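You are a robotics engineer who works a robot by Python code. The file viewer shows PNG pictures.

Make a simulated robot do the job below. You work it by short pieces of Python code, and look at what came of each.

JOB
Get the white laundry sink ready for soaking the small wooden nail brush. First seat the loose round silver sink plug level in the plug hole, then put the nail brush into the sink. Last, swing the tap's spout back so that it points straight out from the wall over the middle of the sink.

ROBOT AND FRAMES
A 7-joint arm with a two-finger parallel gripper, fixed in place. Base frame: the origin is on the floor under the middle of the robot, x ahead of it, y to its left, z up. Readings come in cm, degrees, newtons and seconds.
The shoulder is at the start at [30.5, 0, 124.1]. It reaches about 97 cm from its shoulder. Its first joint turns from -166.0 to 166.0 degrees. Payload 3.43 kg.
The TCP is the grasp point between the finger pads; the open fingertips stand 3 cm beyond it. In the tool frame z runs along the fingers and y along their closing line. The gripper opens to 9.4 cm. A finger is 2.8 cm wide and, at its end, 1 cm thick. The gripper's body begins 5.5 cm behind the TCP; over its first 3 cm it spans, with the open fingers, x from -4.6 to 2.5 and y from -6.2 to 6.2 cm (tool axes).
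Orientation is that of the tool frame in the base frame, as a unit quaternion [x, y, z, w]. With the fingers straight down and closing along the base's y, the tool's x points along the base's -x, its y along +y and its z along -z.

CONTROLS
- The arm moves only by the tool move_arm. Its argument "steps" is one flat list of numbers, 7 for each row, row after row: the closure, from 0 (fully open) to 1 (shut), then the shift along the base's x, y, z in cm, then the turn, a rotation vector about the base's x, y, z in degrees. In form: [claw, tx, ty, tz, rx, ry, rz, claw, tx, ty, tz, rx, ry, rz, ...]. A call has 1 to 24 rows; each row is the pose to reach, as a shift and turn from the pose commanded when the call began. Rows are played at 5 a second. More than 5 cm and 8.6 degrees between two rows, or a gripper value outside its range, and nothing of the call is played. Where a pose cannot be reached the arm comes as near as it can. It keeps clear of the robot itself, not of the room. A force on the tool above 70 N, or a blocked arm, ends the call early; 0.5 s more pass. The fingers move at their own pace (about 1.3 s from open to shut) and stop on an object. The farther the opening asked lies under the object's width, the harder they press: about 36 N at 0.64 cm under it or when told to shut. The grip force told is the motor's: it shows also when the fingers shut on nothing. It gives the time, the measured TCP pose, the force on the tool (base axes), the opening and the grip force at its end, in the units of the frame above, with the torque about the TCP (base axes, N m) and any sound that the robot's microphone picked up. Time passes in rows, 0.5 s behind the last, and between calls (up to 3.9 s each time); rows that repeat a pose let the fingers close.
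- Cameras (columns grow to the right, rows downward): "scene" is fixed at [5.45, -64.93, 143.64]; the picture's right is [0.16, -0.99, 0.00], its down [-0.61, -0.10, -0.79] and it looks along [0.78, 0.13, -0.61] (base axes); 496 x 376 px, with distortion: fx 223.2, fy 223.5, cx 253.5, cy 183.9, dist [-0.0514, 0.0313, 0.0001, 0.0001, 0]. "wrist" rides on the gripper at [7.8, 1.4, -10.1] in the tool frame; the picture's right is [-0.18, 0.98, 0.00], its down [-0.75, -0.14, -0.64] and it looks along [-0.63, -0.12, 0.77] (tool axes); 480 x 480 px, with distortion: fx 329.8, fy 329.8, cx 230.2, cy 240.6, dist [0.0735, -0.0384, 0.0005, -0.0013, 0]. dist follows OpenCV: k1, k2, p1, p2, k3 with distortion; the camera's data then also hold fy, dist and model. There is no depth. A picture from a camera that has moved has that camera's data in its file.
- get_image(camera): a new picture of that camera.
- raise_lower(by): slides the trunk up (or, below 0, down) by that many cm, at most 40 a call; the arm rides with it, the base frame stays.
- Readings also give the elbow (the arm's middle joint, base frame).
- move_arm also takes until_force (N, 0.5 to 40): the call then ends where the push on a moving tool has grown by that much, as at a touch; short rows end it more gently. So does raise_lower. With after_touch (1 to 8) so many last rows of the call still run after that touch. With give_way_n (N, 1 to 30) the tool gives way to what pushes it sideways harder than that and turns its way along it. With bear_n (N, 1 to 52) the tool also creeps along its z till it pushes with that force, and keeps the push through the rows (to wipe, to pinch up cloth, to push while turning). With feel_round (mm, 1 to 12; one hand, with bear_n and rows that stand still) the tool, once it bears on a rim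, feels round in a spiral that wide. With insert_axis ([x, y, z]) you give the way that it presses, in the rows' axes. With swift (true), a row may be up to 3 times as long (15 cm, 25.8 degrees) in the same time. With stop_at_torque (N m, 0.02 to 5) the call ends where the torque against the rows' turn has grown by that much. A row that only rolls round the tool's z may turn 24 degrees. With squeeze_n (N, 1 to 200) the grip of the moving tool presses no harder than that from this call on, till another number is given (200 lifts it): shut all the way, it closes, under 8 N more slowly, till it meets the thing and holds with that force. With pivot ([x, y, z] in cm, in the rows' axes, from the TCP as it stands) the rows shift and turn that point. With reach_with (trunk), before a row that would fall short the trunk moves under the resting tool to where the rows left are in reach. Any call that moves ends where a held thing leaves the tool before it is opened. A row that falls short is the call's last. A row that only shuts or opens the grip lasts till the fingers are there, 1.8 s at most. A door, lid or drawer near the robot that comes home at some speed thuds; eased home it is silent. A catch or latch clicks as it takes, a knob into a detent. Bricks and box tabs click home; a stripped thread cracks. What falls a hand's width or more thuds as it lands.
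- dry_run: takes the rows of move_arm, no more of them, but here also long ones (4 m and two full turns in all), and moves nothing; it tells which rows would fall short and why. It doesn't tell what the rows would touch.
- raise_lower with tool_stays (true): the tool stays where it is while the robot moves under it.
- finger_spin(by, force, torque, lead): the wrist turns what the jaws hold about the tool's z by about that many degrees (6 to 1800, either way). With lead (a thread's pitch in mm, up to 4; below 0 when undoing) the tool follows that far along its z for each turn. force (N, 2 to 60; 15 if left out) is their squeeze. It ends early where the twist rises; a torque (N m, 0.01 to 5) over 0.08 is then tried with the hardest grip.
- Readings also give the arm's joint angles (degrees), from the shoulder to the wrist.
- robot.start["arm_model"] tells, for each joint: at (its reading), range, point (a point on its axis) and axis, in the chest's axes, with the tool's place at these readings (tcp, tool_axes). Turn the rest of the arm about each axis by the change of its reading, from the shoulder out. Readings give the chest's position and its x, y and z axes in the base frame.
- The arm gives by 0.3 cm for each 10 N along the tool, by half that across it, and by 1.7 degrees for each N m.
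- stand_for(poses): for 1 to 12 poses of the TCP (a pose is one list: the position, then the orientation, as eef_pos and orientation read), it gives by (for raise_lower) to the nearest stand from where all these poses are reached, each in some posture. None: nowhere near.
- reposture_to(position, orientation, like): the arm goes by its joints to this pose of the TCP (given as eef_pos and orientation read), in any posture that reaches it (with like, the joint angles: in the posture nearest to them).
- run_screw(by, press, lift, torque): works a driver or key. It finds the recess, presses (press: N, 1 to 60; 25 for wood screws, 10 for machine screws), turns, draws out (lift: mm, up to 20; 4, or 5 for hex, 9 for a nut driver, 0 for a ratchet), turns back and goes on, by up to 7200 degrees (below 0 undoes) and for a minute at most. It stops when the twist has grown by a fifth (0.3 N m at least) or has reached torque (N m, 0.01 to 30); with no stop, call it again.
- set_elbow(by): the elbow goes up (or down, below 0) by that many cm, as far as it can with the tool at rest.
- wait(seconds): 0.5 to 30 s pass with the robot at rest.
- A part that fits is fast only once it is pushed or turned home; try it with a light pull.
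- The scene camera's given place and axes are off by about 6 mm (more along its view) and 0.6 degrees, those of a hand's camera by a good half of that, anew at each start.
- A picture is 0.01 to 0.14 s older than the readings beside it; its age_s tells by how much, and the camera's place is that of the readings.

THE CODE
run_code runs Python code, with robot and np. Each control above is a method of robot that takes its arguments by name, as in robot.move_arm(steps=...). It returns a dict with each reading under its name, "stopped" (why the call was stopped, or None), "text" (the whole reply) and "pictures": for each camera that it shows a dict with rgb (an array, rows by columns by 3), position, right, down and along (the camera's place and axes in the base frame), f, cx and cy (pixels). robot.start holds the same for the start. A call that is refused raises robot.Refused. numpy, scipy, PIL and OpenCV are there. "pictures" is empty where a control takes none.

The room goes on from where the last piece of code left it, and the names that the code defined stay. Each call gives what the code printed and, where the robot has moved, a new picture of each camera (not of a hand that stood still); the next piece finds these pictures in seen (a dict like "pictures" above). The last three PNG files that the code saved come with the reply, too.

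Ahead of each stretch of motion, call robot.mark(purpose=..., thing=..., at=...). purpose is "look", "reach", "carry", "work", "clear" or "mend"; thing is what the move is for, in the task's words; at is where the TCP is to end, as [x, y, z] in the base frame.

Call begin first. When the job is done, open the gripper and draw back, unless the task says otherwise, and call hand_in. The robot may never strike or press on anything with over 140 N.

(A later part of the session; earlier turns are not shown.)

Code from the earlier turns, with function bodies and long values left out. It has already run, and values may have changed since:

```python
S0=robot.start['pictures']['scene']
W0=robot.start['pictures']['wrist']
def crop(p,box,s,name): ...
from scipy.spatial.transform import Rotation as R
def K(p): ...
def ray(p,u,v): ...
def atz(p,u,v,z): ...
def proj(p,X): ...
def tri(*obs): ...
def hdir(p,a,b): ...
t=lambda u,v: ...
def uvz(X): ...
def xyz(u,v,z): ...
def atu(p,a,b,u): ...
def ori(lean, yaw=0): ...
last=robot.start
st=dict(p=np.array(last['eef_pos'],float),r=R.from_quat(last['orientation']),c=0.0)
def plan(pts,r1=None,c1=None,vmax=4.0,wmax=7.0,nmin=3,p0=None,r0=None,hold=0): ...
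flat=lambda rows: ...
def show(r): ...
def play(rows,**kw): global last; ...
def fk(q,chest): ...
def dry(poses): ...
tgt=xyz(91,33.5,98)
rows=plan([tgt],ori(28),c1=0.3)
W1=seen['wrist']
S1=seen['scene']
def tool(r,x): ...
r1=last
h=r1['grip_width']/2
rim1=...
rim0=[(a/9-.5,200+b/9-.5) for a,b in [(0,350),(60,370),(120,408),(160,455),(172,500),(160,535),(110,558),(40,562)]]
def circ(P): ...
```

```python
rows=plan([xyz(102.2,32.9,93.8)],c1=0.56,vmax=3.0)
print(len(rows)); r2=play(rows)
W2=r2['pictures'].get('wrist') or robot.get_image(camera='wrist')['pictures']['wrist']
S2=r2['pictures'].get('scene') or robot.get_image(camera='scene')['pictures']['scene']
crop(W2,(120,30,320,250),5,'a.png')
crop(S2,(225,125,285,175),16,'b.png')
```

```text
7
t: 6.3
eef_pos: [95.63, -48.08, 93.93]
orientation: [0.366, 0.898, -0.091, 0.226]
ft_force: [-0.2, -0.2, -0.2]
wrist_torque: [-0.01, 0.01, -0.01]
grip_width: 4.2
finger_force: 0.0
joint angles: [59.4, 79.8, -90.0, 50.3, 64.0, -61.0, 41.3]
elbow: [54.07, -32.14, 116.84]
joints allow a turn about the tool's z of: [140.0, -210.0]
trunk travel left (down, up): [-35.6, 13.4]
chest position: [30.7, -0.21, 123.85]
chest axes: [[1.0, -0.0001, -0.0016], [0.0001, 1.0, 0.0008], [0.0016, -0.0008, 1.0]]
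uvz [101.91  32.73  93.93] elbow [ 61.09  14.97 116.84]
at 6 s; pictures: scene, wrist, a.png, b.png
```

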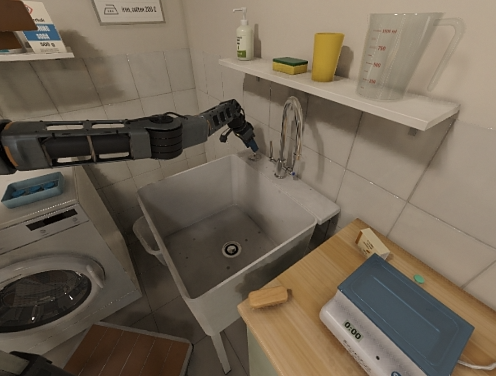

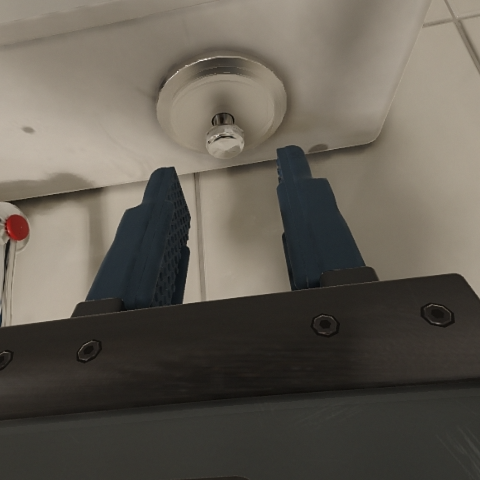

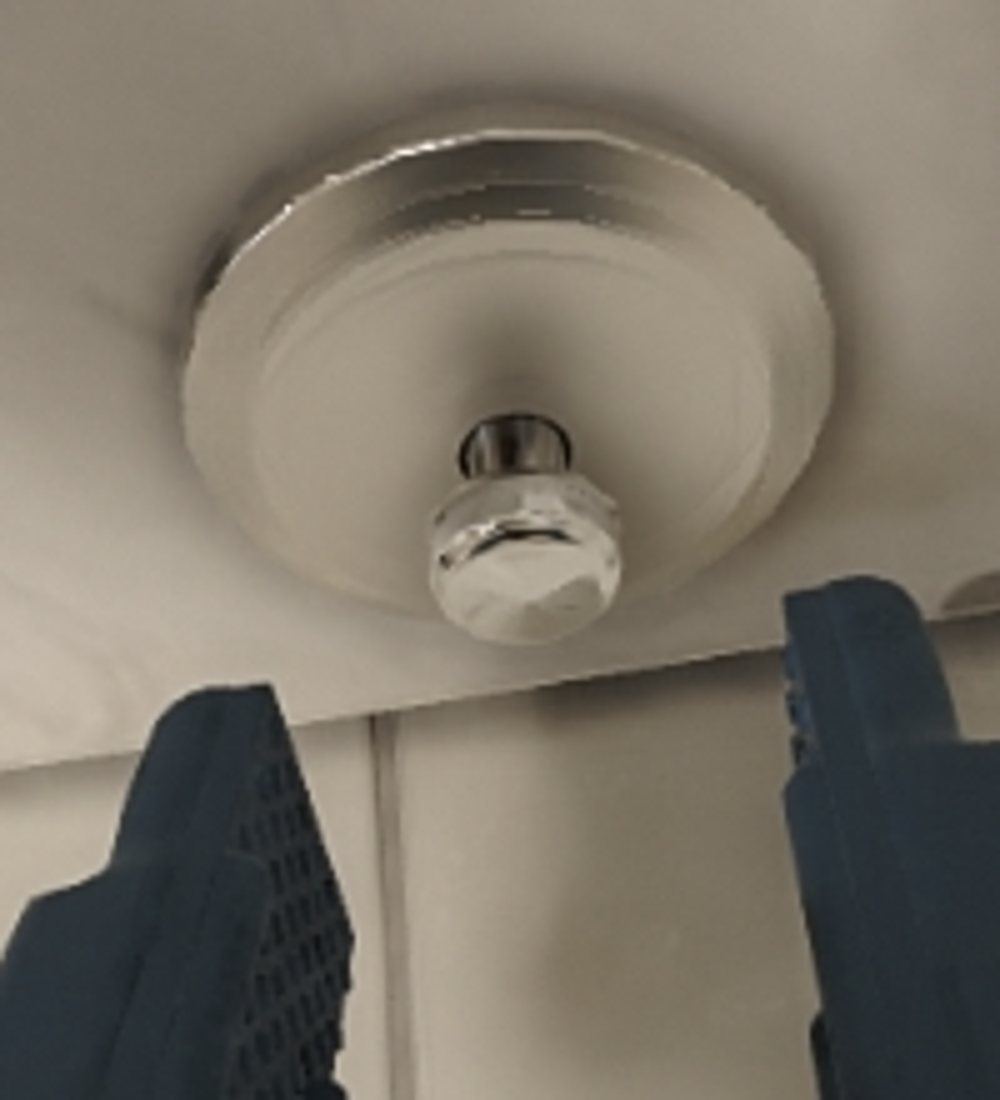

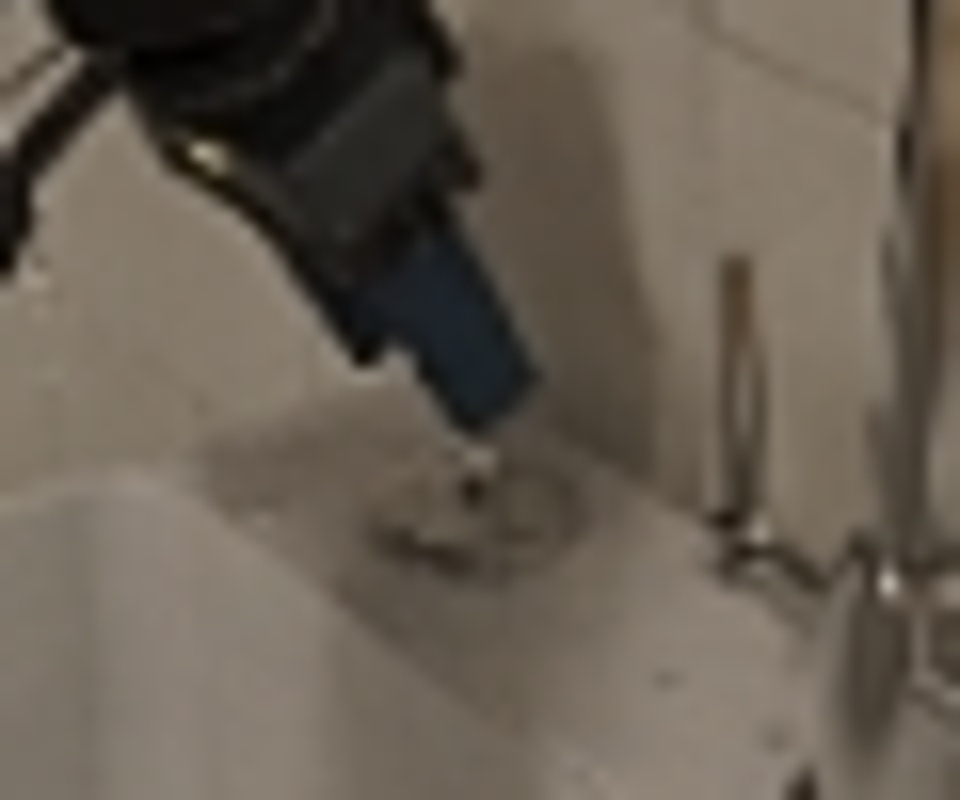

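```python
from scipy.optimize import least_squares
def corr(p,e):
    Rm=np.stack([p['right'],p['down'],p['along']],1)
    R2=Rm@R.from_rotvec(np.radians(e[3:6])).as_matrix()
    q=dict(p);q['position']=np.array(p['position'])+Rm@e[:3];q['right'],q['down'],q['along']=R2.T;return q
c=lambda x0,y0,s,a,b:(x0+a/s-.5,y0+b/s-.5)
r0=robot.start
known=[]  # (picture, uv, 3D, sigma px)
for p,r,l in [(W0,r0,[((1.4,-1),c(0,0,2,231,352)),((-1.4,-1),c(0,0,2,279,452)),((1.4,1),c(0,0,2,686,273)),((-1.4,1),c(0,0,2,681,395))]),
              (W1,r1,[((1.4,-1),t(440,513)),((-1.4,-1),t(497,660)),((1.4,1),t(923,430))]),
              (W2,r2,[((1.4,-1),c(120,30,5,272,684)),((-1.4,-1),c(120,30,5,355,940)),((1.4,1),c(120,30,5,783,594))])]:
    for (sx,sy),uv in l:
        X=tool(r,[sx,sy*r['grip_width']/2,3]); known.append((p,uv,X,3.0)); print(np.array(uv)-proj(p,X)[0])
for p,r,l in [(S1,r1,[(1.4,c(215,125,16,312,440)),(-1.4,c(215,125,16,385,375))]),(S2,r2,[(1.4,c(225,125,16,475,440)),(-1.4,c(225,125,16,543,380))])]:
    for sx,uv in l: known.append((p,uv,tool(r,[sx,-r['grip_width']/2-0.8,3]),0.7))
pts=dict(
 stem=[(W1,c(185,120,10,502,545)),(W2,c(120,30,5,515,457))],
 knob=[(W1,(235.8,187.1)),(W2,c(120,30,5,525,555)),(S1,(254.1,152.9))],
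 s2=[(W1,t(357,536)),(W2,(28,129.3)),(S1,c(215,125,16,824,680))],
 s1=[(W1,t(886,556)),(W2,(318,147.5)),(S1,c(215,125,16,655,400))],
 s3=[(W1,t(243,568)),(S1,c(215,125,16,936,740))],
 tl=[(W1,c(185,120,10,305,802)),(W2,c(120,30,5,380,714))],
 tc=[(W1,t(1173,287)),(W2,(455,18.5))],
 f1=[(S0,c(200,220,9,417,181)),(W0,c(0,0,9,32,628))],
 f2=[(S0,c(200,220,9,135,73)),(W0,c(0,0,9,786,707))],
 f3=[(S0,t(583,717)),(W0,c(0,0,2,210.5,55))])
rim2=[c(120,30,5,a,b) for a,b in [(183,400),(200,310),(290,208),(335,178),(400,151),(490,133),(600,136),(690,163),(760,205),(815,265),(835,350),(815,450),(770,520),(350,603),(270,555),(205,480)]]
drS=[c(200,220,9,a,b) for a,b in [(197,272),(215,225),(255,198),(300,189),(350,205),(375,255),(360,300),(320,333),(275,341),(220,322)]]
drW=[c(0,0,9,a,b) for a,b in [(10,35),(100,62),(180,122),(250,215),(295,305),(305,380),(280,455),(220,497),(160,505),(80,485),(10,440)]]
circs=dict(rim=[(W0,rim0),(W1,rim1),(W2,rim2)],drain=[(S0,drS),(W0,drW)])
cinit=dict(rim=[97,-49.5,86.5,3.3],drain=[65.5,-44,55.5,4.5])
def bundle():
    names=list(pts);cn=list(circs)
    x0=np.r_[np.zeros(12),np.concatenate([tri(*[(p,*uv) for p,uv in pts[n]])[0] for n in names]),np.concatenate([cinit[n] for n in cn])]
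    def f(x):
        cc=lambda p:corr(p,x[:6] if p['f']<300 else x[6:12])
        res=list(x[:12]/np.array([.5,.5,.8,.5,.5,.5,.25,.25,.35,.3,.3,.3]))
        for p,uv,X,s in known: res+=list((proj(cc(p),X)[0]-uv)/s)
        for i,n in enumerate(names):
            for p,uv in pts[n]: res+=list((proj(cc(p),x[12+3*i:15+3*i])[0]-uv)/(0.4 if p['f']<300 else 0.8))
        k=12+3*len(names)
        for i,n in enumerate(cn):
            C=x[k+4*i:k+4*i+4]
            for p,l in circs[n]:
                q=cc(p)
                for uv in l:
                    X=atz(q,*uv,C[2]);res.append((np.linalg.norm(X[:2]-C[:2])-C[3])*p['f']/np.linalg.norm(X-q['position'])/1.0)
        return np.array(res)
    s=least_squares(f,x0,loss='soft_l1');x=s.x
    print('scene',x[:6],'wrist',x[6:12],'rms',np.sqrt(np.mean(s.fun**2)))
    out={}
    for i,n in enumerate(names): out[n]=x[12+3*i:15+3*i];print(n,uvz(out[n]))
    k=12+3*len(names)
    for i,n in enumerate(cn): out[n]=x[k+4*i:k+4*i+4];print(n,uvz(out[n][:3]),out[n][3])
    return x[:6],x[6:12],out
eS,eW,out=bundle()
```

```text
[-9.54 -4.63]
[-7.4 -3.4]
[ 2.38 -7.22]
[ 1.89 -2.82]
[-1.73 -5.18]
[-2.33 -6.02]
[ 5.86 -6.47]
[-1.42 -0.15]
[-1.48 -0.25]
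[ 4.8  -1.35]
scene [-0.09  0.34  0.59 -0.49 -0.06 -0.05] wrist [ 0.01  0.08  0.31 -0.1   0.06 -0.18] rms 0.45761654492545795
stem [104.41  32.65  86.83]
knob [104.19  32.67  88.27]
s2 [103.41  22.36  86.06]
s1 [109.17  38.15  86.08]
s3 [104.14  18.31  86.06]
tl [109.59  29.87  86.09]
tc [110.66  50.15  75.86]
f1 [86.41 14.93 54.56]
f2 [77.62 30.44 54.73]
f3 [66.15 30.3  54.47]
rim [104.37  32.68  86.43] 3.3904774137529547
drain [77.89 14.51 54.7 ] 4.581946555070532
at 6 s; pictures: none, as the robot has not moved
```

```python
def camtool(p,r):
    Rt=R.from_quat(r['orientation']);Rm=np.stack([p['right'],p['down'],p['along']],1)
    return Rt.inv().apply(p['position']-np.array(r['eef_pos'])),(Rt.inv()*R.from_matrix(Rm)).as_rotvec(degrees=True)
for p,r in [(W0,r0),(W1,r1),(r1['pictures'].get('wrist'),r1),(W2,r2),(seen['wrist'],r2)]:
    if p is not None: print(camtool(p,r),uvz(p['position']),p['age_s'])
g=robot.get_image(camera='wrist');print(g['text'],g.keys());print(camtool(g['pictures']['wrist'],r2))
W2b=g['pictures']['wrist']
crop(W2b,(120,30,320,250),5,'a.png')
print(r2['pictures'].keys())
```

```text
(array([  7.89,   1.27, -10.12]), array([-29.08, -34.82,  95.95])) [ 42.19  45.33 136.24] 0.021
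(array([  7.81,   1.53, -10.03]), array([-28.97, -34.91,  96.03])) [ 79.35  34.81 103.45] 0.049
(array([  7.63,   1.47, -10.2 ]), array([-29.  , -34.7 ,  96.11])) [90.36 34.16 99.31] 0.026
(array([  7.63,   1.47, -10.2 ]), array([-29.  , -34.7 ,  96.11])) [90.36 34.16 99.31] 0.026
taken dict_keys(['stopped', 'text', 'taken', 'pictures'])
(array([  7.63,   1.47, -10.2 ]), array([-29.  , -34.7 ,  96.11]))
dict_keys([])
at 6 s; pictures: a.png
```

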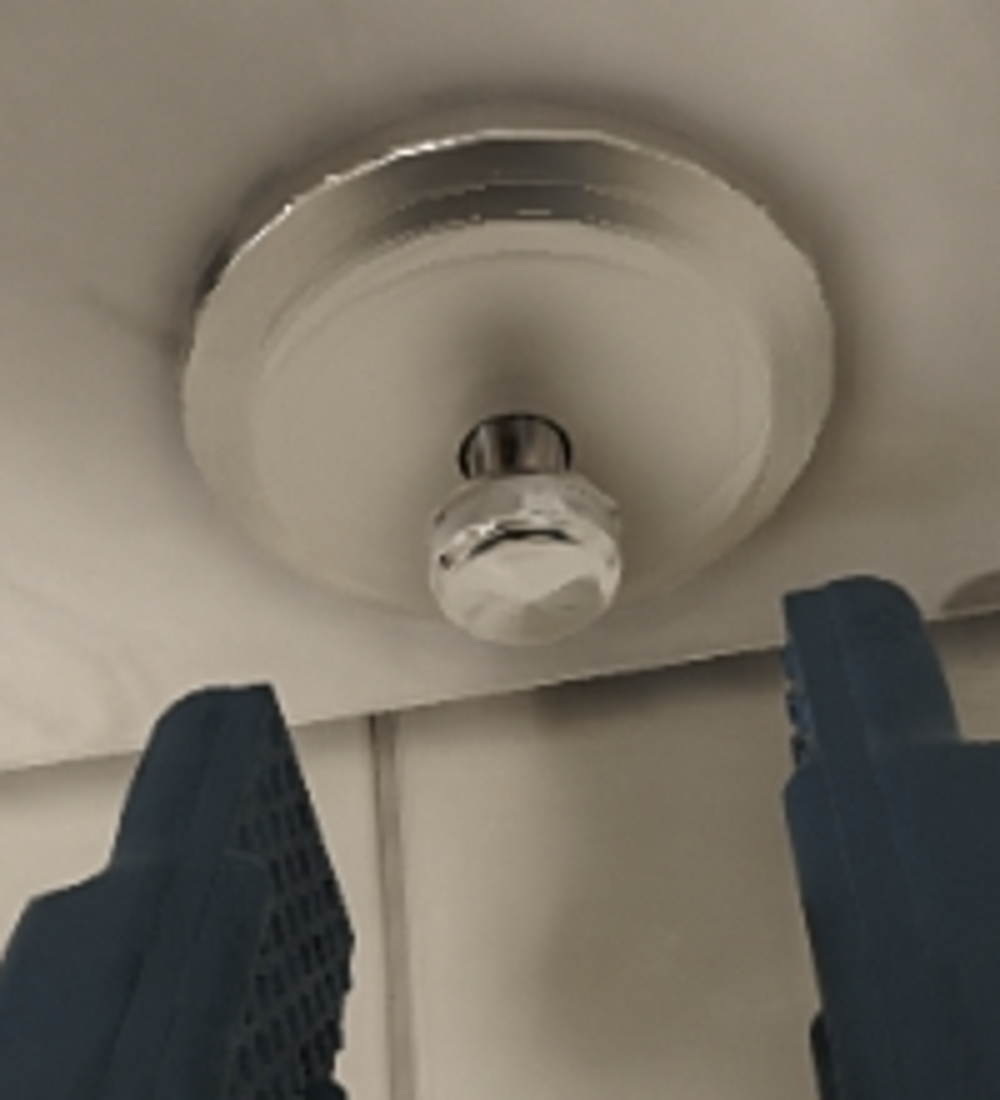

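```python
CT=np.array([7.8,1.41,-10.11]);CR=R.from_rotvec([-29.02,-34.81,96.03],degrees=True)
def tcp_of(p):
    Rt=R.from_matrix(np.stack([p['right'],p['down'],p['along']],1))*CR.inv()
    return np.array(p['position'])-Rt.apply(CT),Rt
def toolw(p,x):
    a,Rt=tcp_of(p);return a+Rt.apply(x)
known=[]
for p,r,l in [(W0,r0,[((1.4,-1),c(0,0,2,231,352)),((-1.4,-1),c(0,0,2,279,452)),((1.4,1),c(0,0,2,686,273)),((-1.4,1),c(0,0,2,681,395))]),
              (W1,r1,[((1.4,-1),t(440,513)),((-1.4,-1),t(497,660)),((1.4,1),t(923,430))]),
              (W2,r2,[((1.4,-1),c(120,30,5,272,684)),((-1.4,-1),c(120,30,5,355,940)),((1.4,1),c(120,30,5,783,594))])]:
    for (sx,sy),uv in l: known.append((p,uv,toolw(p,[sx,sy*r['grip_width']/2,3]),2.5))
for p,w,r,l in [(S1,W1,r1,[(1.4,c(215,125,16,312,440)),(-1.4,c(215,125,16,385,375))]),(S2,W2,r2,[(1.4,c(225,125,16,475,440)),(-1.4,c(225,125,16,543,380))])]:
    for sx,uv in l: known.append((p,uv,toolw(w,[sx,-r['grip_width']/2-0.8,3]),0.7))
eS,eW,out=bundle()
print(uvz(tcp_of(W2)[0]))
for p,uv,X,s in known: print(np.array(uv)-proj(corr(p,eS if p['f']<300 else eW),X)[0])
```

```text
scene [-0.11  0.35  0.66 -0.46 -0.03 -0.12] wrist [ 0.04  0.05  0.48 -0.13  0.   -0.23] rms 0.3714345834677014
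stem [104.55  32.64  86.74]
knob [104.24  32.67  88.26]
s2 [103.51  22.39  86.03]
s1 [109.18  38.11  86.08]
s3 [104.21  18.34  86.05]
tl [109.77  29.85  85.99]
tc [110.8   50.1   75.78]
f1 [86.54 14.96 54.53]
f2 [77.74 30.46 54.69]
f3 [66.28 30.33 54.41]
rim [104.53  32.67  86.34] 3.3927636391734004
drain [78.02 14.54 54.66] 4.581557174483266
[102.01  32.8   94.07]
[-1.48  0.59]
[-0.94 -0.42]
[ 2.1  -0.83]
[1.87 0.73]
[-0.56  0.65]
[-1.67 -2.28]
[ 1.75 -0.06]
[-1.3  0.9]
[-1.65 -0.74]
[ 1.56 -0.23]
[ 0.21 -0.12]
[-0.01  0.25]
[ 0.22 -0.14]
[0.14 0.2 ]
at 6 s; pictures: none, as the robot has not moved
```

```python
def pics():
    return robot.get_image(camera='wrist')['pictures']['wrist'],robot.get_image(camera='scene')['pictures']['scene']
rows=plan([st['p']+xyz(1.92,-0.13,-3.72)],c1=0.62,vmax=1.5)
r3=play(rows,until_force=5)
W3,S3=pics()
print(uvz(tcp_of(W3)[0]))
crop(W3,(130,60,330,280),5,'a.png')
crop(S3,(225,125,285,175),16,'b.png')
print(proj(corr(W3,eW),[out['knob'],out['stem']]))
```

```text
t: 8.5
eef_pos: [97.03, -49.57, 90.17]
orientation: [0.366, 0.899, -0.09, 0.224]
ft_force: [0.4, -0.4, -0.8]
wrist_torque: [-0.02, 0.02, -0.02]
grip_width: 3.61
finger_force: 0.1
joint angles: [52.6, 76.8, -87.7, 35.1, 65.6, -56.0, 33.0]
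elbow: [57.46, -29.02, 114.97]
joints allow a turn about the tool's z of: [140.0, -200.0]
trunk travel left (down, up): [-35.6, 13.4]
chest position: [30.7, -0.2, 123.84]
chest axes: [[1.0, 0.0, -0.0017], [0.0, 1.0, 0.0007], [0.0017, -0.0007, 1.0]]
uvz [103.95  32.65  90.17] elbow [ 61.32  19.58 114.97]
[103.92  32.68  90.26]
[[226.67 186.31]
 [224.28 159.72]]
at 9 s; pictures: scene, wrist, a.png, b.png
```

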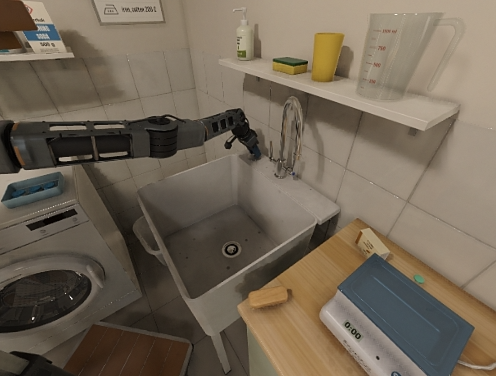

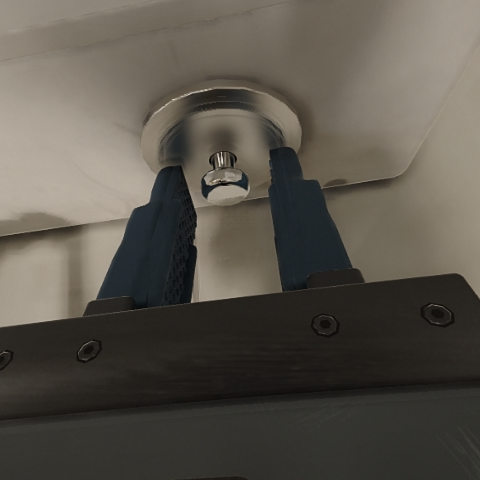

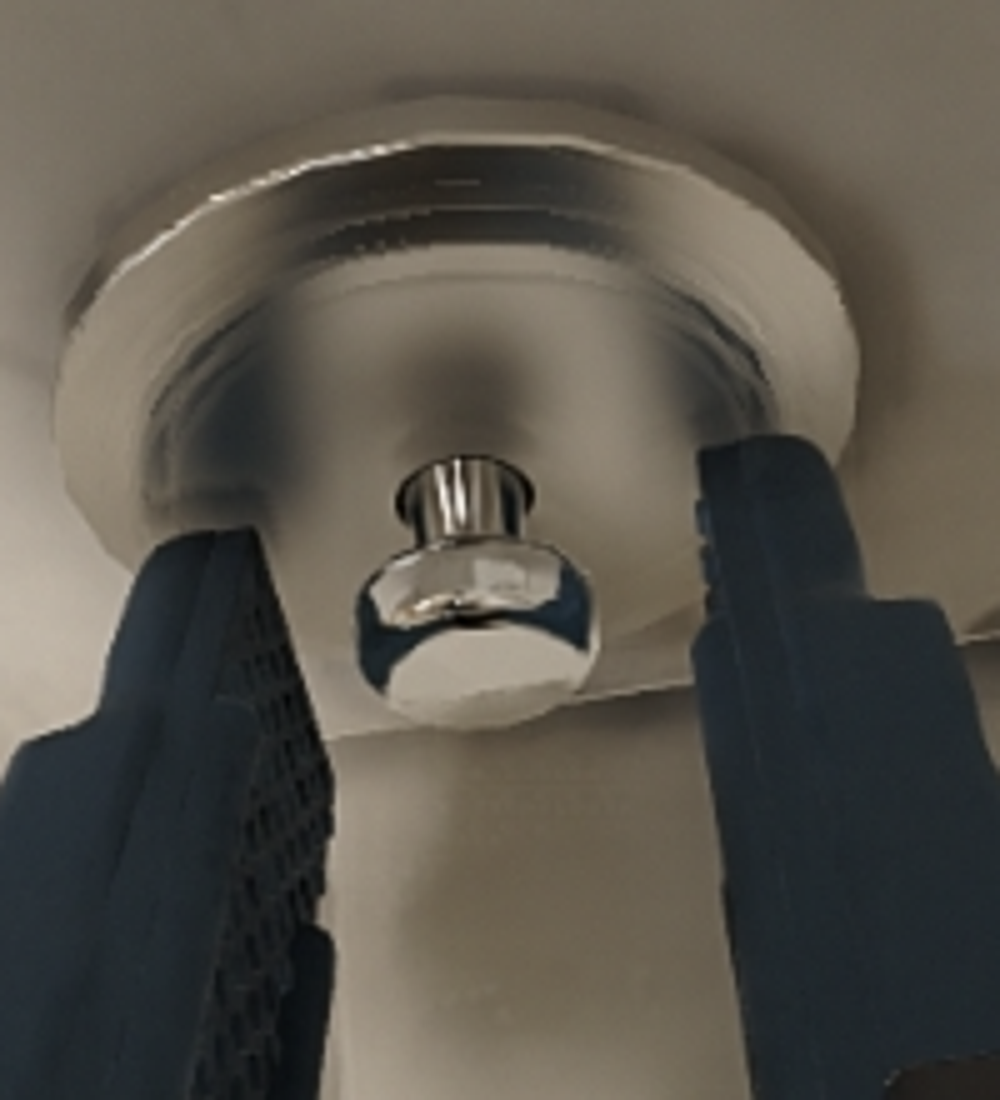

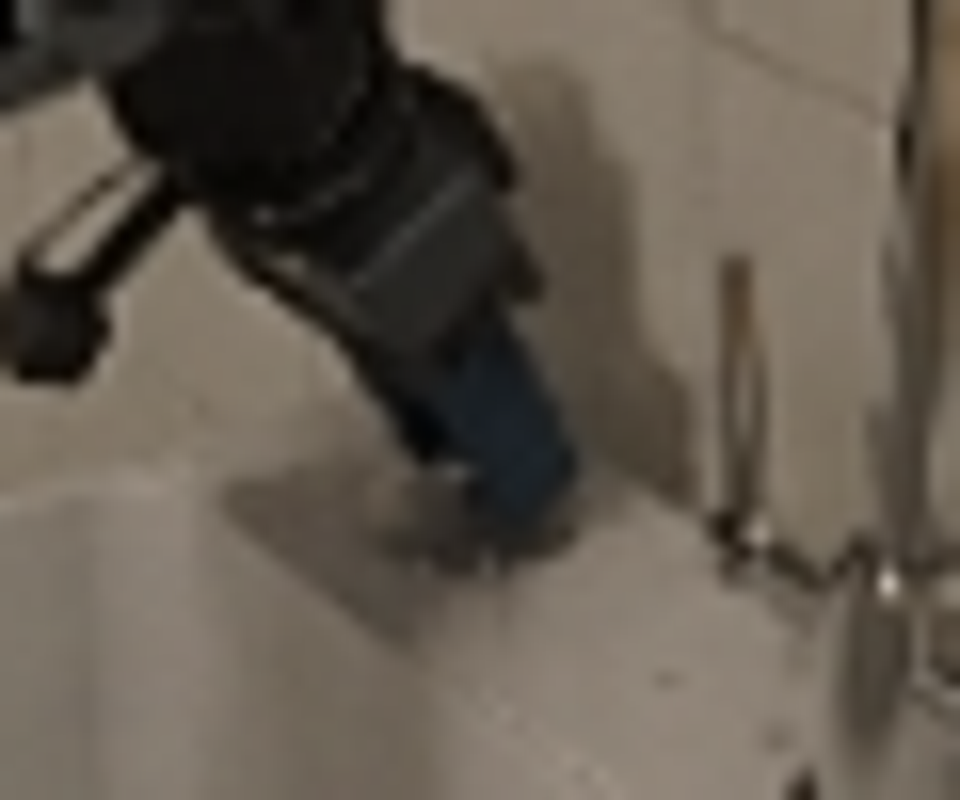

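```python
r4=play([[1,0,0,0,0,0,0]],squeeze_n=22)
W4,S4=pics()
crop(W4,(130,60,330,280),5,'a.png')
print(uvz(tcp_of(W4)[0]))
```

```text
t: 9.9
eef_pos: [97.04, -49.46, 90.19]
orientation: [0.366, 0.899, -0.091, 0.224]
ft_force: [-0.4, -0.6, 0.5]
mean force: [-0.41, -0.31, 0.29]
wrist_torque: [0.05, -0.02, 0.06]
grip_width: 1.92
finger_force: 21.2
joint angles: [52.5, 76.9, -87.7, 34.9, 65.4, -56.2, 33.1]
elbow: [57.39, -29.1, 115.23]
joints allow a turn about the tool's z of: [140.0, -200.0]
trunk travel left (down, up): [-35.6, 13.4]
chest position: [30.7, -0.2, 123.85]
chest axes: [[1.0, 0.0001, -0.0016], [-0.0001, 1.0, 0.0007], [0.0016, -0.0007, 1.0]]
uvz [103.88  32.74  90.19] elbow [ 61.33  19.47 115.23]
[104.16  32.77  90.12]
at 10 s; pictures: scene, wrist, a.png
```

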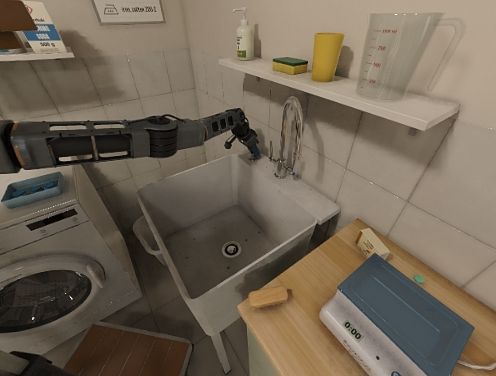

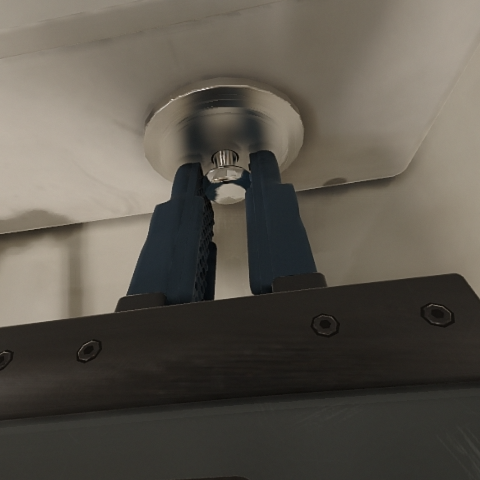

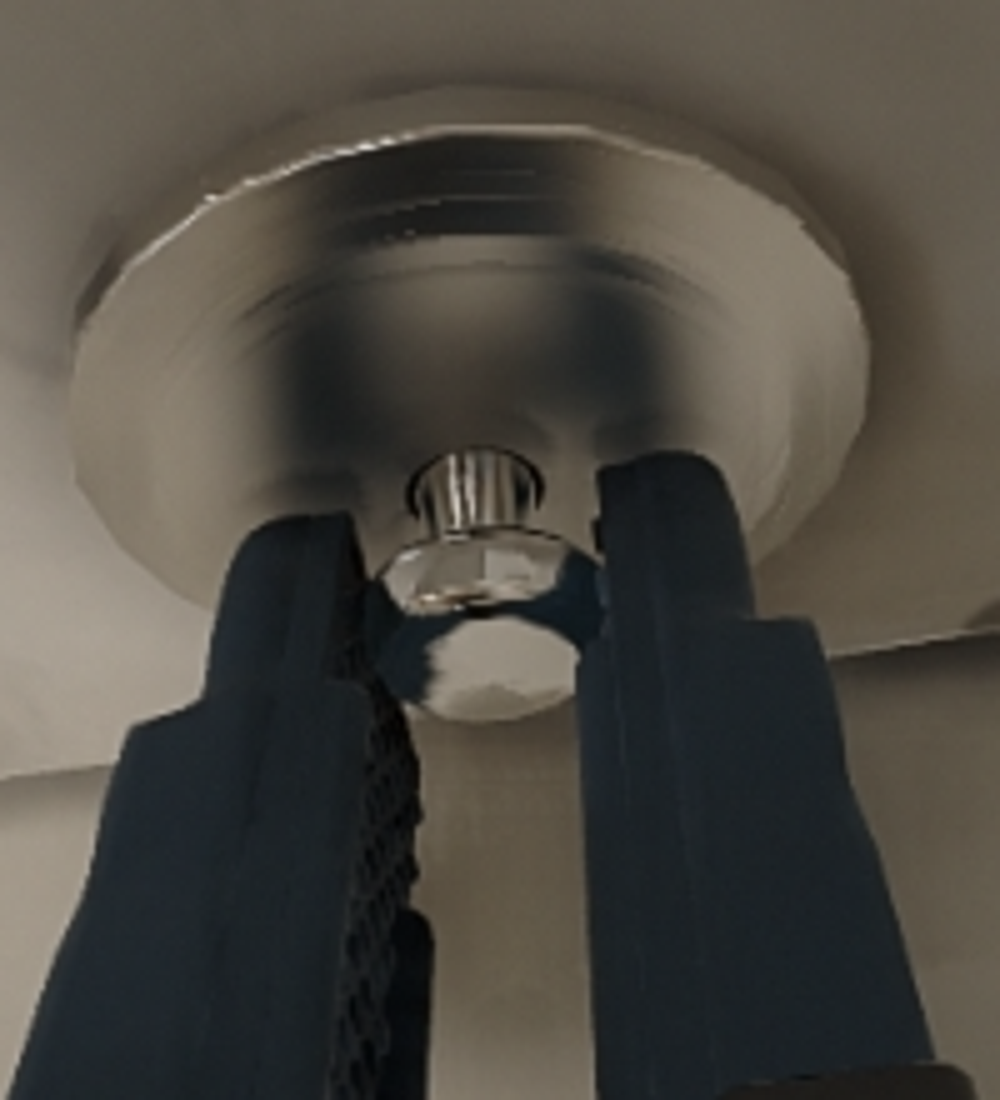

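```python
def ikstep(q,chest,p,r,it=4):
    q=np.array(q,float)
    for _ in range(it):
        P,T=fk(q,chest);e=np.r_[p-P[7],(r*R.from_matrix(T).inv()).as_rotvec(degrees=True)]
        J=np.zeros((6,7))
        for i in range(7):
            d=q.copy();d[i]+=.1;P2,T2=fk(d,chest);J[:,i]=np.r_[P2[7]-P[7],R.from_matrix(T2@T.T).as_rotvec(degrees=True)]/.1
        q+=J.T@np.linalg.solve(J@J.T+1e-4*np.eye(6),e)
    return q
def sim(rows,q,chest,p0,r0):
    Q=[]
    for w in rows:
        q=ikstep(q,chest,p0+np.array(w[1:4]),R.from_rotvec(w[4:7],degrees=True)*r0);Q.append(q)
    return Q
ch=np.array(r4['chest position'])
p0=np.array(r0['eef_pos']);o0=R.from_quat(r0['orientation'])
print(sim(plan([xyz(91,33.5,98)],ori(28),p0=p0,r0=o0),r0['joint angles'],ch,p0,o0)[-1],r1['joint angles'])
p0=np.array(r1['eef_pos']);o0=R.from_quat(r1['orientation'])
print(sim(plan([r3['eef_pos']],ori(28),p0=p0,r0=o0),r1['joint angles'],ch,p0,o0)[-1],r3['joint angles'])
rimpts=np.array([xyz(52.5,v,86) for v in np.arange(-13,43)]+[xyz(u,v,86) for u in np.arange(52,100) for v in (-12.5,42)])
def segd(a,b,X):
    s=np.clip((X-a)@(b-a)/((b-a)@(b-a)),0,1);return np.linalg.norm(X-(a+s[:,None]*(b-a)),axis=1).min()
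def clear(q,chest):
    P,_=fk(q,chest);return round(segd(P[1],P[3],rimpts),1),round(segd(P[3],P[5],rimpts),1),round(segd(P[4],P[5],rimpts),1),uvz(P[3])
for yaw in (-60,-30,0,30,60):
    rows=plan([xyz(101,32,94),xyz(82,18,88),xyz(77.5,14.5,58)],ori(28,yaw))
    q=sim(rows,r4['joint angles'],ch,st['p'],st['r'])[-1];print(yaw,q,clear(q,ch))
    for q3 in (-70,-50,-30,-10):
        qq=q.copy()
        for _ in range(25):
            qq[2]+=np.clip(q3-qq[2],-8,8);qq=ikstep(qq,ch,xyz(77.5,14.5,58),ori(28,yaw),it=2)
        print('    ',qq,clear(qq,ch))
```

```text
[ 72.27  71.75 -79.5   85.34  48.08 -82.01  54.34] [73.5, 82.9, -92.5, 85.8, 58.8, -72.5, 61.4]
[ 51.85  77.01 -88.85  33.84  66.7  -55.56  32.94] [52.6, 76.8, -87.7, 35.1, 65.6, -56.0, 33.0]
-60 [  80.98   48.46 -106.7    59.73   26.77  -66.76  113.26] (np.float64(11.5), np.float64(5.1), np.float64(4.9), array([47.78,  6.81, 96.45]))
     [ 80.13  29.79 -70.    59.73  -0.18 -71.64  91.45] (np.float64(11.8), np.float64(1.1), np.float64(3.1), array([41.26, 11.94, 89.7 ]))
     [ 72.42  23.76 -50.    59.73 -10.18 -70.94  83.26] (np.float64(13.0), np.float64(2.4), np.float64(4.7), array([39.69, 15.26, 88.14]))
     [ 61.62  20.34 -30.    59.73 -17.72 -69.51  77.15] (np.float64(13.7), np.float64(3.0), np.float64(5.4), array([38.91, 18.11, 87.4 ]))
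     [ 49.26  18.82 -10.06  59.73 -23.9  -67.76  72.2 ] (np.float64(14.0), np.float64(3.3), np.float64(5.6), array([38.55, 20.6 , 87.11]))
-30 [  91.     48.87 -112.72   68.32   20.93  -54.15   89.25] (np.float64(13.0), np.float64(3.0), np.float64(2.5), array([44.72,  2.48, 96.36]))
     [ 92.06  22.77 -70.    68.32  -1.23 -59.35  54.61] (np.float64(16.6), np.float64(4.0), np.float64(5.9), array([35.98, 11.36, 87.36]))
     [ 82.22  16.96 -50.    68.32  -6.95 -58.81  45.91] (np.float64(17.6), np.float64(4.8), np.float64(6.8), array([34.94, 15.01, 86.19]))
     [ 69.09  14.01 -30.02  68.32 -10.81 -58.02  39.98] (np.float64(17.9), np.float64(5.1), np.float64(7.1), array([34.58, 17.65, 85.73]))
     [ 55.1   12.79 -10.87  68.32 -13.67 -57.2   35.52] (np.float64(18.0), np.float64(5.2), np.float64(7.2), array([34.5 , 19.69, 85.56]))
0 [  97.38   50.46 -115.98   70.15   27.7   -38.09   55.95] (np.float64(14.7), np.float64(2.3), np.float64(1.8), array([42.8 , -0.49, 97.02]))
     [ 99.99  20.98 -70.    70.15  14.62 -50.85  11.39] (np.float64(18.7), np.float64(4.8), np.float64(6.6), array([33.82, 10.46, 86.85]))
     [ 89.58  15.34 -50.    70.15  10.69 -52.45   2.36] (np.float64(19.2), np.float64(5.4), np.float64(7.2), array([33.27, 14.15, 85.81]))
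     [ 75.96  12.56 -30.14  70.15   7.98 -53.22  -3.57] (np.float64(19.3), np.float64(5.6), np.float64(7.4), array([33.23, 16.68, 85.41]))
     [ 65.95  11.65 -16.8   70.16   6.51 -53.55  -6.73] (np.float64(19.2), np.float64(5.6), np.float64(7.5), array([33.31, 18.04, 85.29]))
30 [  95.98   55.72 -121.09   65.19   61.95  -23.55    4.82] (np.float64(15.8), np.float64(4.4), np.float64(4.2), array([44.54, -1.78, 99.63]))
     [100.42  25.57 -70.    65.19  39.08 -50.97 -30.93] (np.float64(17.3), np.float64(3.7), np.float64(5.5), array([35.37,  7.96, 88.23]))
     [ 91.45  19.59 -50.    65.19  32.58 -55.49 -38.73] (np.float64(17.6), np.float64(4.4), np.float64(6.4), array([34.94, 11.74, 86.88]))
     [ 79.34  16.43 -30.17  65.19  27.74 -58.24 -44.38] (np.float64(17.5), np.float64(4.7), np.float64(6.7), array([35.05, 14.55, 86.31]))
     [ 71.31  15.43 -18.36  65.2   25.29 -59.45 -47.2 ] (np.float64(17.3), np.float64(4.8), np.float64(6.8), array([35.23, 15.95, 86.15]))
60 [  94.2    50.71 -107.3    53.45   93.56  -38.23  -62.81] (np.float64(14.1), np.float64(4.4), np.float64(3.7), array([44.44,  0.48, 97.59]))
     [ 93.61  33.89 -70.    53.44  61.47 -56.69 -68.33] (np.float64(13.5), np.float64(0.4), np.float64(2.5), array([40.12,  5.88, 91.3 ]))
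     [ 87.09  28.07 -50.    53.44  49.95 -62.91 -73.23] (np.float64(13.5), np.float64(1.5), np.float64(3.8), array([39.52,  9.17, 89.63]))
     [ 77.73  24.58 -30.    53.44  40.66 -67.23 -77.94] (np.float64(13.2), np.float64(2.0), np.float64(4.5), array([39.57, 12.06, 88.77]))
     [ 66.87  22.97 -10.1   53.44  32.6  -70.34 -82.43] (np.float64(12.7), np.float64(2.2), np.float64(4.7), array([39.99, 14.6 , 88.41]))
at 10 s; pictures: none, as the robot has not moved
```

```python
for dz in (0,6):
  for yaw in (-45,-30,0,30,45):
    c2=ch+[0,0,dz]
    rows=plan([xyz(98,32,94+dz),xyz(82,18,88),xyz(77.5,14.5,58)],ori(28,yaw))
    q=sim(rows,r4['joint angles'],ch,st['p'],st['r'])[-1]
    for k in range(1,7): q=ikstep(q,ch+[0,0,dz*k/6],xyz(77.5,14.5,58),ori(28,yaw))
    print(dz,yaw,q,clear(q,c2))
    qq=q.copy()
    for q3 in (-130,-140,-145):
        for _ in range(40):
            qq[2]+=np.clip(q3-qq[2],-3,3);qq=ikstep(qq,c2,xyz(77.5,14.5,58),ori(28,yaw),it=2)
        print('    ',qq,clear(qq,c2))
```

```text
0 -45 [  86.23   48.65 -110.2    64.86   22.95  -61.06  102.2 ] (np.float64(12.1), np.float64(4.0), np.float64(3.5), array([46.25,  4.49, 96.37]))
     [  77.41   61.14 -130.     64.86   37.65  -52.85  118.83] (np.float64(16.4), np.float64(9.1), np.float64(10.0), array([ 52.13,   5.28, 102.37]))
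     [  71.62   66.34 -140.     64.86   44.48  -47.44  126.91] (np.float64(19.2), np.float64(11.2), np.float64(12.5), array([ 54.82,   7.24, 105.11]))
     [  68.5    68.55 -145.     64.86   47.67  -44.51  130.83] (np.float64(20.6), np.float64(12.0), np.float64(13.4), array([ 55.99,   8.55, 106.31]))
0 -30 [  90.98   48.91 -112.77   68.32   20.96  -54.14   89.3 ] (np.float64(13.0), np.float64(3.0), np.float64(2.5), array([44.74,  2.47, 96.38]))
     [  82.21   60.7  -130.     68.32   30.75  -47.34  107.25] (np.float64(16.2), np.float64(7.8), np.float64(8.5), array([ 50.55,   2.91, 102.1 ]))
     [  75.91   66.34 -140.     68.32   35.4   -42.46  117.84] (np.float64(19.1), np.float64(10.0), np.float64(11.2), array([ 53.67,   4.82, 105.1 ]))
     [  72.54   68.73 -145.     68.32   37.33  -39.85  123.21] (np.float64(20.6), np.float64(10.9), np.float64(12.2), array([ 55.06,   6.15, 106.42]))
0 0 [  97.34   50.51 -116.05   70.15   27.71  -38.06   56.05] (np.float64(14.7), np.float64(2.3), np.float64(1.8), array([42.82, -0.5 , 97.05]))
     [  89.57   60.38 -129.99   70.15   28.35  -31.79   76.4 ] (np.float64(16.6), np.float64(6.1), np.float64(6.5), array([ 47.88,  -0.52, 101.91]))
     [  82.98   66.28 -139.99   70.15   25.98  -27.49   93.2 ] (np.float64(19.1), np.float64(8.5), np.float64(9.4), array([ 51.39,   1.05, 105.06]))
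     [  79.46   68.77 -145.     70.15   23.66  -25.57  102.51] (np.float64(20.4), np.float64(9.5), np.float64(10.5), array([ 53.01,   2.26, 106.44]))
0 30 [  95.94   55.77 -121.17   65.19   61.97  -23.49    4.9 ] (np.float64(15.8), np.float64(4.4), np.float64(4.2), array([44.57, -1.78, 99.66]))
     [  91.45   61.12 -130.     65.19   63.46  -16.92   14.67] (np.float64(17.1), np.float64(6.5), np.float64(6.9), array([ 47.34,  -1.56, 102.34]))
     [  85.68   66.31 -139.89   65.19   58.43   -9.68   32.02] (np.float64(19.2), np.float64(8.6), np.float64(9.5), array([ 50.42,  -0.32, 105.08]))
     [  83.03   68.22 -144.13   65.19   49.34   -6.85   46.29] (np.float64(20.1), np.float64(9.4), np.float64(10.4), array([ 51.67,   0.5 , 106.12]))
0 45 [  95.91   53.84 -116.04   60.2    84.4   -27.82  -34.23] (np.float64(15.2), np.float64(4.4), np.float64(4.0), array([44.3 , -1.15, 98.84]))
     [  90.03   61.49 -129.99   60.2   102.3   -17.61  -35.77] (np.float64(17.2), np.float64(7.4), np.float64(7.8), array([ 48.  ,  -1.03, 102.57]))
     [  85.18   65.89 -139.4    60.2   124.07  -11.21  -46.74] (np.float64(18.9), np.float64(9.2), np.float64(10.1), array([ 50.52,   0.03, 104.84]))
     [  82.92   67.55 -143.45   60.21  139.98   -9.    -58.07] (np.float64(19.7), np.float64(9.9), np.float64(10.9), array([ 51.57,   0.71, 105.72]))
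6 -45 [  77.11   44.64 -108.26   47.63   23.84  -50.43  102.55] (np.float64(15.5), np.float64(6.2), np.float64(5.9), array([ 47.02,   9.63, 100.48]))
     [  70.27   53.96 -130.     47.63   40.06  -44.06  116.39] (np.float64(18.3), np.float64(9.3), np.float64(10.2), array([ 51.21,  10.46, 104.28]))
     [  65.89   57.58 -140.     47.63   47.66  -40.08  122.56] (np.float64(19.9), np.float64(10.6), np.float64(11.8), array([ 52.99,  11.8 , 105.89]))
     [  63.5    59.14 -145.     47.63   51.47  -37.88  125.54] (np.float64(20.7), np.float64(11.1), np.float64(12.5), array([ 53.78,  12.68, 106.61]))
6 -30 [  82.92   44.57 -110.9    52.2    20.66  -44.23   90.11] (np.float64(15.9), np.float64(5.0), np.float64(4.7), array([ 45.55,   7.19, 100.33]))
     [  75.73   53.85 -130.     52.2    31.57  -38.88  106.44] (np.float64(18.4), np.float64(8.2), np.float64(8.9), array([ 50.01,   7.74, 104.22]))
     [  70.77   57.95 -140.     52.2    36.86  -35.21  115.38] (np.float64(20.1), np.float64(9.6), np.float64(10.7), array([ 52.21,   9.12, 106.1 ]))
     [  68.07   59.73 -145.     52.2    39.3   -33.19  119.96] (np.float64(21.0), np.float64(10.3), np.float64(11.5), array([ 53.21,  10.07, 106.94]))
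6 0 [  90.08   45.56 -114.17   54.53   28.43  -28.73   54.53] (np.float64(17.0), np.float64(4.0), np.float64(3.7), array([ 43.8 ,   4.04, 100.65]))
     [  83.4    53.69 -130.     54.53   28.61  -23.52   76.07] (np.float64(18.7), np.float64(6.8), np.float64(7.2), array([ 47.89,   4.16, 104.12]))
     [  78.11   58.07 -140.     54.53   25.79  -20.32   92.65] (np.float64(20.3), np.float64(8.3), np.float64(9.2), array([ 50.45,   5.33, 106.16]))
     [  75.24   59.95 -145.     54.53   23.18  -18.87  102.09] (np.float64(21.1), np.float64(9.0), np.float64(10.1), array([ 51.64,   6.2 , 107.07]))
6 30 [  88.58   49.14 -118.52   48.09   80.12  -17.63  -15.89] (np.float64(17.8), np.float64(5.6), np.float64(5.5), array([ 45.31,   3.41, 102.23]))
     [  84.38   53.97 -130.     48.09   92.18  -11.09  -14.11] (np.float64(18.9), np.float64(7.3), np.float64(7.7), array([ 47.69,   3.64, 104.28]))
     [  80.14   57.5  -139.61   48.09  111.81   -5.62  -22.09] (np.float64(20.1), np.float64(8.5), np.float64(9.3), array([ 49.69,   4.47, 105.85]))
     [  78.62   58.54 -142.78   48.1   126.42   -3.99  -32.85] (np.float64(20.4), np.float64(8.9), np.float64(9.8), array([ 50.33,   4.87, 106.33]))
6 45 [  87.89   44.62 -104.29   40.91   94.67  -28.59  -56.26] (np.float64(16.7), np.float64(5.2), np.float64(4.6), array([ 44.57,   5.07, 100.65]))
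     [  81.93   53.54 -129.41   40.92  133.96  -18.31  -67.86] (np.float64(18.6), np.float64(8.0), np.float64(8.5), array([ 48.3 ,   4.89, 104.07]))
     [  78.34   56.55 -139.44   40.92  158.73  -15.68  -81.32] (np.float64(19.5), np.float64(9.1), np.float64(9.9), array([ 49.88,   5.59, 105.32]))
     [  76.24   57.92 -144.71   40.93  173.91  -15.08  -90.52] (np.float64(20.0), np.float64(9.6), np.float64(10.6), array([ 50.68,   6.14, 105.91]))
at 10 s; pictures: none, as the robot has not moved
```

```python
p=st['p']
rows=plan([p+xyz(-1.2,0,2.5),p+xyz(-8,-2,3.0),xyz(80,20,79)],ori(28,-45),vmax=3.5)
Q=sim(rows,r4['joint angles'],ch,st['p'],st['r'])
for w,q in zip(rows,Q): print(uvz(p+np.array(w[1:4])),round(w[6],1),clear(q,ch))
d=robot.dry_run(steps=flat(rows))['text'];print(d)
ok=min(min(clear(q,ch)[:3]) for q in Q)>12 and 'every row' in d
if ok:
    robot.mark(purpose='carry',thing='round silver sink plug',at=[float(x) for x in xyz(77.7,14.8,58.3)])
    r5=play(rows)
    W5,S5=pics()
```

```text
[103.89  32.79  90.73] -0.9 (np.float64(30.4), np.float64(24.6), np.float64(24.6), array([ 61.36,  19.96, 115.18]))
[103.22  32.8   92.17] -3.0 (np.float64(31.1), np.float64(25.8), np.float64(25.8), array([ 61.42,  18.34, 115.87]))
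[101.47  32.48  93.48] -6.3 (np.float64(31.6), np.float64(27.0), np.float64(27.0), array([ 61.23,  15.46, 116.5 ]))
[98.7  31.67 93.63] -10.0 (np.float64(31.5), np.float64(27.1), np.float64(27.1), array([ 60.6 ,  12.15, 116.53]))
[95.72 30.62 92.96] -13.6 (np.float64(30.9), np.float64(26.7), np.float64(26.7), array([ 59.73,   9.3 , 116.09]))
[93.02 29.49 91.96] -17.3 (np.float64(30.1), np.float64(25.9), np.float64(25.9), array([ 58.82,   7.12, 115.42]))
[90.64 28.31 90.72] -21.0 (np.float64(29.1), np.float64(25.0), np.float64(25.0), array([ 57.91,   5.42, 114.57]))
[88.54 27.1  89.27] -24.7 (np.float64(27.9), np.float64(24.0), np.float64(24.0), array([ 57.  ,   4.05, 113.58]))
[86.67 25.85 87.65] -28.4 (np.float64(26.7), np.float64(22.9), np.float64(22.9), array([ 56.07,   2.93, 112.47]))
[84.99 24.58 85.88] -32.1 (np.float64(25.4), np.float64(21.8), np.float64(21.8), array([ 55.12,   2.  , 111.27]))
[83.46 23.29 83.99] -35.8 (np.float64(24.1), np.float64(20.7), np.float64(20.7), array([ 54.15,   1.23, 110.02]))
[82.03 21.98 82.03] -39.5 (np.float64(22.7), np.float64(19.8), np.float64(19.8), array([ 53.15,   0.59, 108.74]))
[80.89 20.88 80.35] -42.5 (np.float64(21.7), np.float64(19.2), np.float64(19.2), array([ 52.28,   0.12, 107.66]))
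[80.22 20.22 79.34] -44.4 (np.float64(21.0), np.float64(18.9), np.float64(18.7), array([ 51.75,  -0.13, 107.01]))
[80. 20. 79.] -45.0 (np.float64(20.8), np.float64(18.6), np.float64(18.4), array([ 51.57,  -0.2 , 106.8 ]))
every row is in reach
t: 13.3
eef_pos: [70.89, -41.68, 79.21]
orientation: [0.684, 0.689, -0.169, 0.171]
ft_force: [0.4, 0.5, -0.2]
wrist_torque: [-0.05, 0.04, 0.0]
grip_width: 1.92
finger_force: 21.0
joint angles: [86.7, 66.8, -106.0, 93.5, 37.8, -84.0, 107.3]
elbow: [36.55, -36.65, 107.06]
joints allow a turn about the tool's z of: [110.0, -310.0]
trunk travel left (down, up): [-35.6, 13.4]
chest position: [30.67, -0.2, 123.91]
chest axes: [[1.0, 0.0, -0.0014], [0.0, 1.0, 0.0008], [0.0014, -0.0008, 1.0]]
uvz [79.78 19.96 79.21] elbow [ 51.76  -0.52 107.06]
at 13 s; pictures: scene, wrist
```

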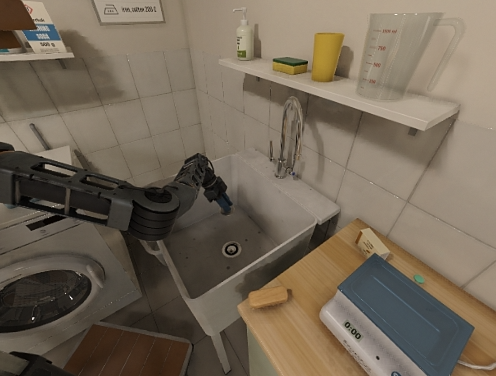

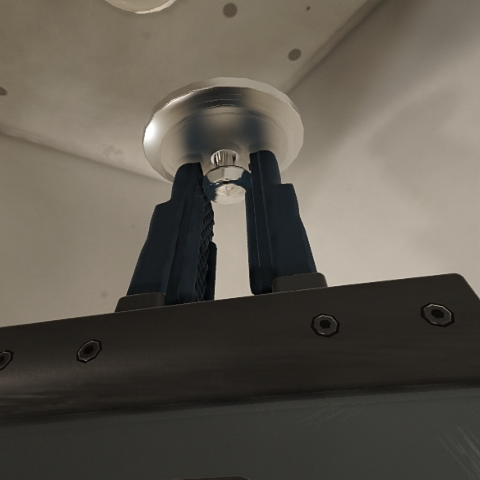

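```python
q=np.array(r5['joint angles']);z0=fk(q,ch)[0][3,2]
rows=plan([xyz(77.7,14.8,58.3)],vmax=3)
for q3 in (-106,-115,-120,-125,-130,-135,-140):
    for _ in range(25):
        q[2]+=np.clip(q3-q[2],-3,3);q=ikstep(q,ch,st['p'],st['r'],it=2)
    qf=sim(rows,q,ch,st['p'],st['r'])[-1]
    print(q3,round(fk(q,ch)[0][3,2]-z0,1),qf,clear(qf,ch))
```

```text
-106 -0.1 [  84.17   52.02 -114.69   65.08   26.79  -59.88  106.23] (np.float64(12.8), np.float64(5.5), np.float64(5.4), array([47.84,  4.39, 97.92]))
-115 5.1 [  80.09   57.97 -123.97   65.08   33.76  -56.02  114.01] (np.float64(14.9), np.float64(8.0), np.float64(8.6), array([ 50.62,   4.71, 100.79]))
-120 8.0 [  77.52   60.97 -129.     65.08   37.43  -53.58  118.17] (np.float64(16.3), np.float64(9.3), np.float64(10.1), array([ 52.09,   5.28, 102.31]))
-125 10.6 [  74.82   63.67 -133.88   65.08   40.86  -51.03  122.13] (np.float64(17.7), np.float64(10.3), np.float64(11.4), array([ 53.45,   6.09, 103.72]))
-130 13.0 [  72.03   66.09 -138.63   65.08   44.09  -48.39  125.91] (np.float64(19.1), np.float64(11.3), np.float64(12.5), array([ 54.69,   7.09, 105.01]))
-135 15.2 [  69.19   68.21 -143.27   65.08   47.11  -45.7   129.52] (np.float64(20.4), np.float64(12.1), np.float64(13.4), array([ 55.81,   8.26, 106.16]))
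-140 17.1 [  66.31   70.06 -147.79   65.08   49.93  -42.96  132.98] (np.float64(21.6), np.float64(12.7), np.float64(14.2), array([ 56.78,   9.56, 107.17]))
at 13 s; pictures: none, as the robot has not moved
```

```python
r6=robot.set_elbow(by=12);show(r6)
rows=plan([xyz(77.8,15.0,65)],vmax=3)
Q=sim(rows,r6['joint angles'],ch,st['p'],st['r']);print(clear(Q[-1],ch))
if min(clear(Q[-1],ch)[:3])>11:
    r7=play(rows);print(clear(r7['joint angles'],np.array(r7['chest position'])))
    W7,S7=pics();print(uvz(tcp_of(W7)[0]))
    crop(W7,(100,0,340,200),5,'a.png')
```

```text
t: 14.5
eef_pos: [70.91, -41.67, 79.23]
orientation: [0.684, 0.689, -0.17, 0.171]
ft_force: [0.3, 0.1, 0.0]
wrist_torque: [-0.02, -0.01, 0.01]
grip_width: 1.92
finger_force: 21.2
joint angles: [77.0, 85.7, -126.5, 93.3, 53.6, -67.0, 124.3]
elbow: [42.63, -38.41, 119.08]
trunk travel left (down, up): [-35.6, 13.4]
chest position: [30.63, -0.12, 124.16]
chest axes: [[1.0, -0.0001, -0.0014], [0.0001, 1.0, 0.0008], [0.0014, -0.0008, 1.0]]
uvz [79.78 19.98 79.23] elbow [ 57.33   2.48 119.08]
(np.float64(23.3), np.float64(14.2), np.float64(15.1), array([ 54.87,   3.08, 109.19]))
t: 16.4
eef_pos: [65.81, -43.82, 65.12]
orientation: [0.684, 0.689, -0.169, 0.171]
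ft_force: [0.1, 0.1, -0.6]
wrist_torque: [0.02, 0.02, -0.02]
grip_width: 1.92
finger_force: 20.9
joint angles: [83.5, 66.8, -125.9, 79.2, 37.4, -61.9, 117.3]
elbow: [37.57, -35.35, 106.17]
joints allow a turn about the tool's z of: [110.0, -300.0]
trunk travel left (down, up): [-35.6, 13.4]
chest position: [30.68, -0.04, 123.91]
chest axes: [[1.0, 0.0, -0.0013], [0.0, 1.0, 0.0008], [0.0013, -0.0008, 1.0]]
uvz [77.65 14.87 65.12] elbow [ 51.57   1.12 106.17]
(np.float64(20.1), np.float64(12.4), np.float64(13.0), array([ 51.84,   1.1 , 106.09]))
[77.75 14.83 65.14]
at 16 s; pictures: scene, wrist, a.png
```

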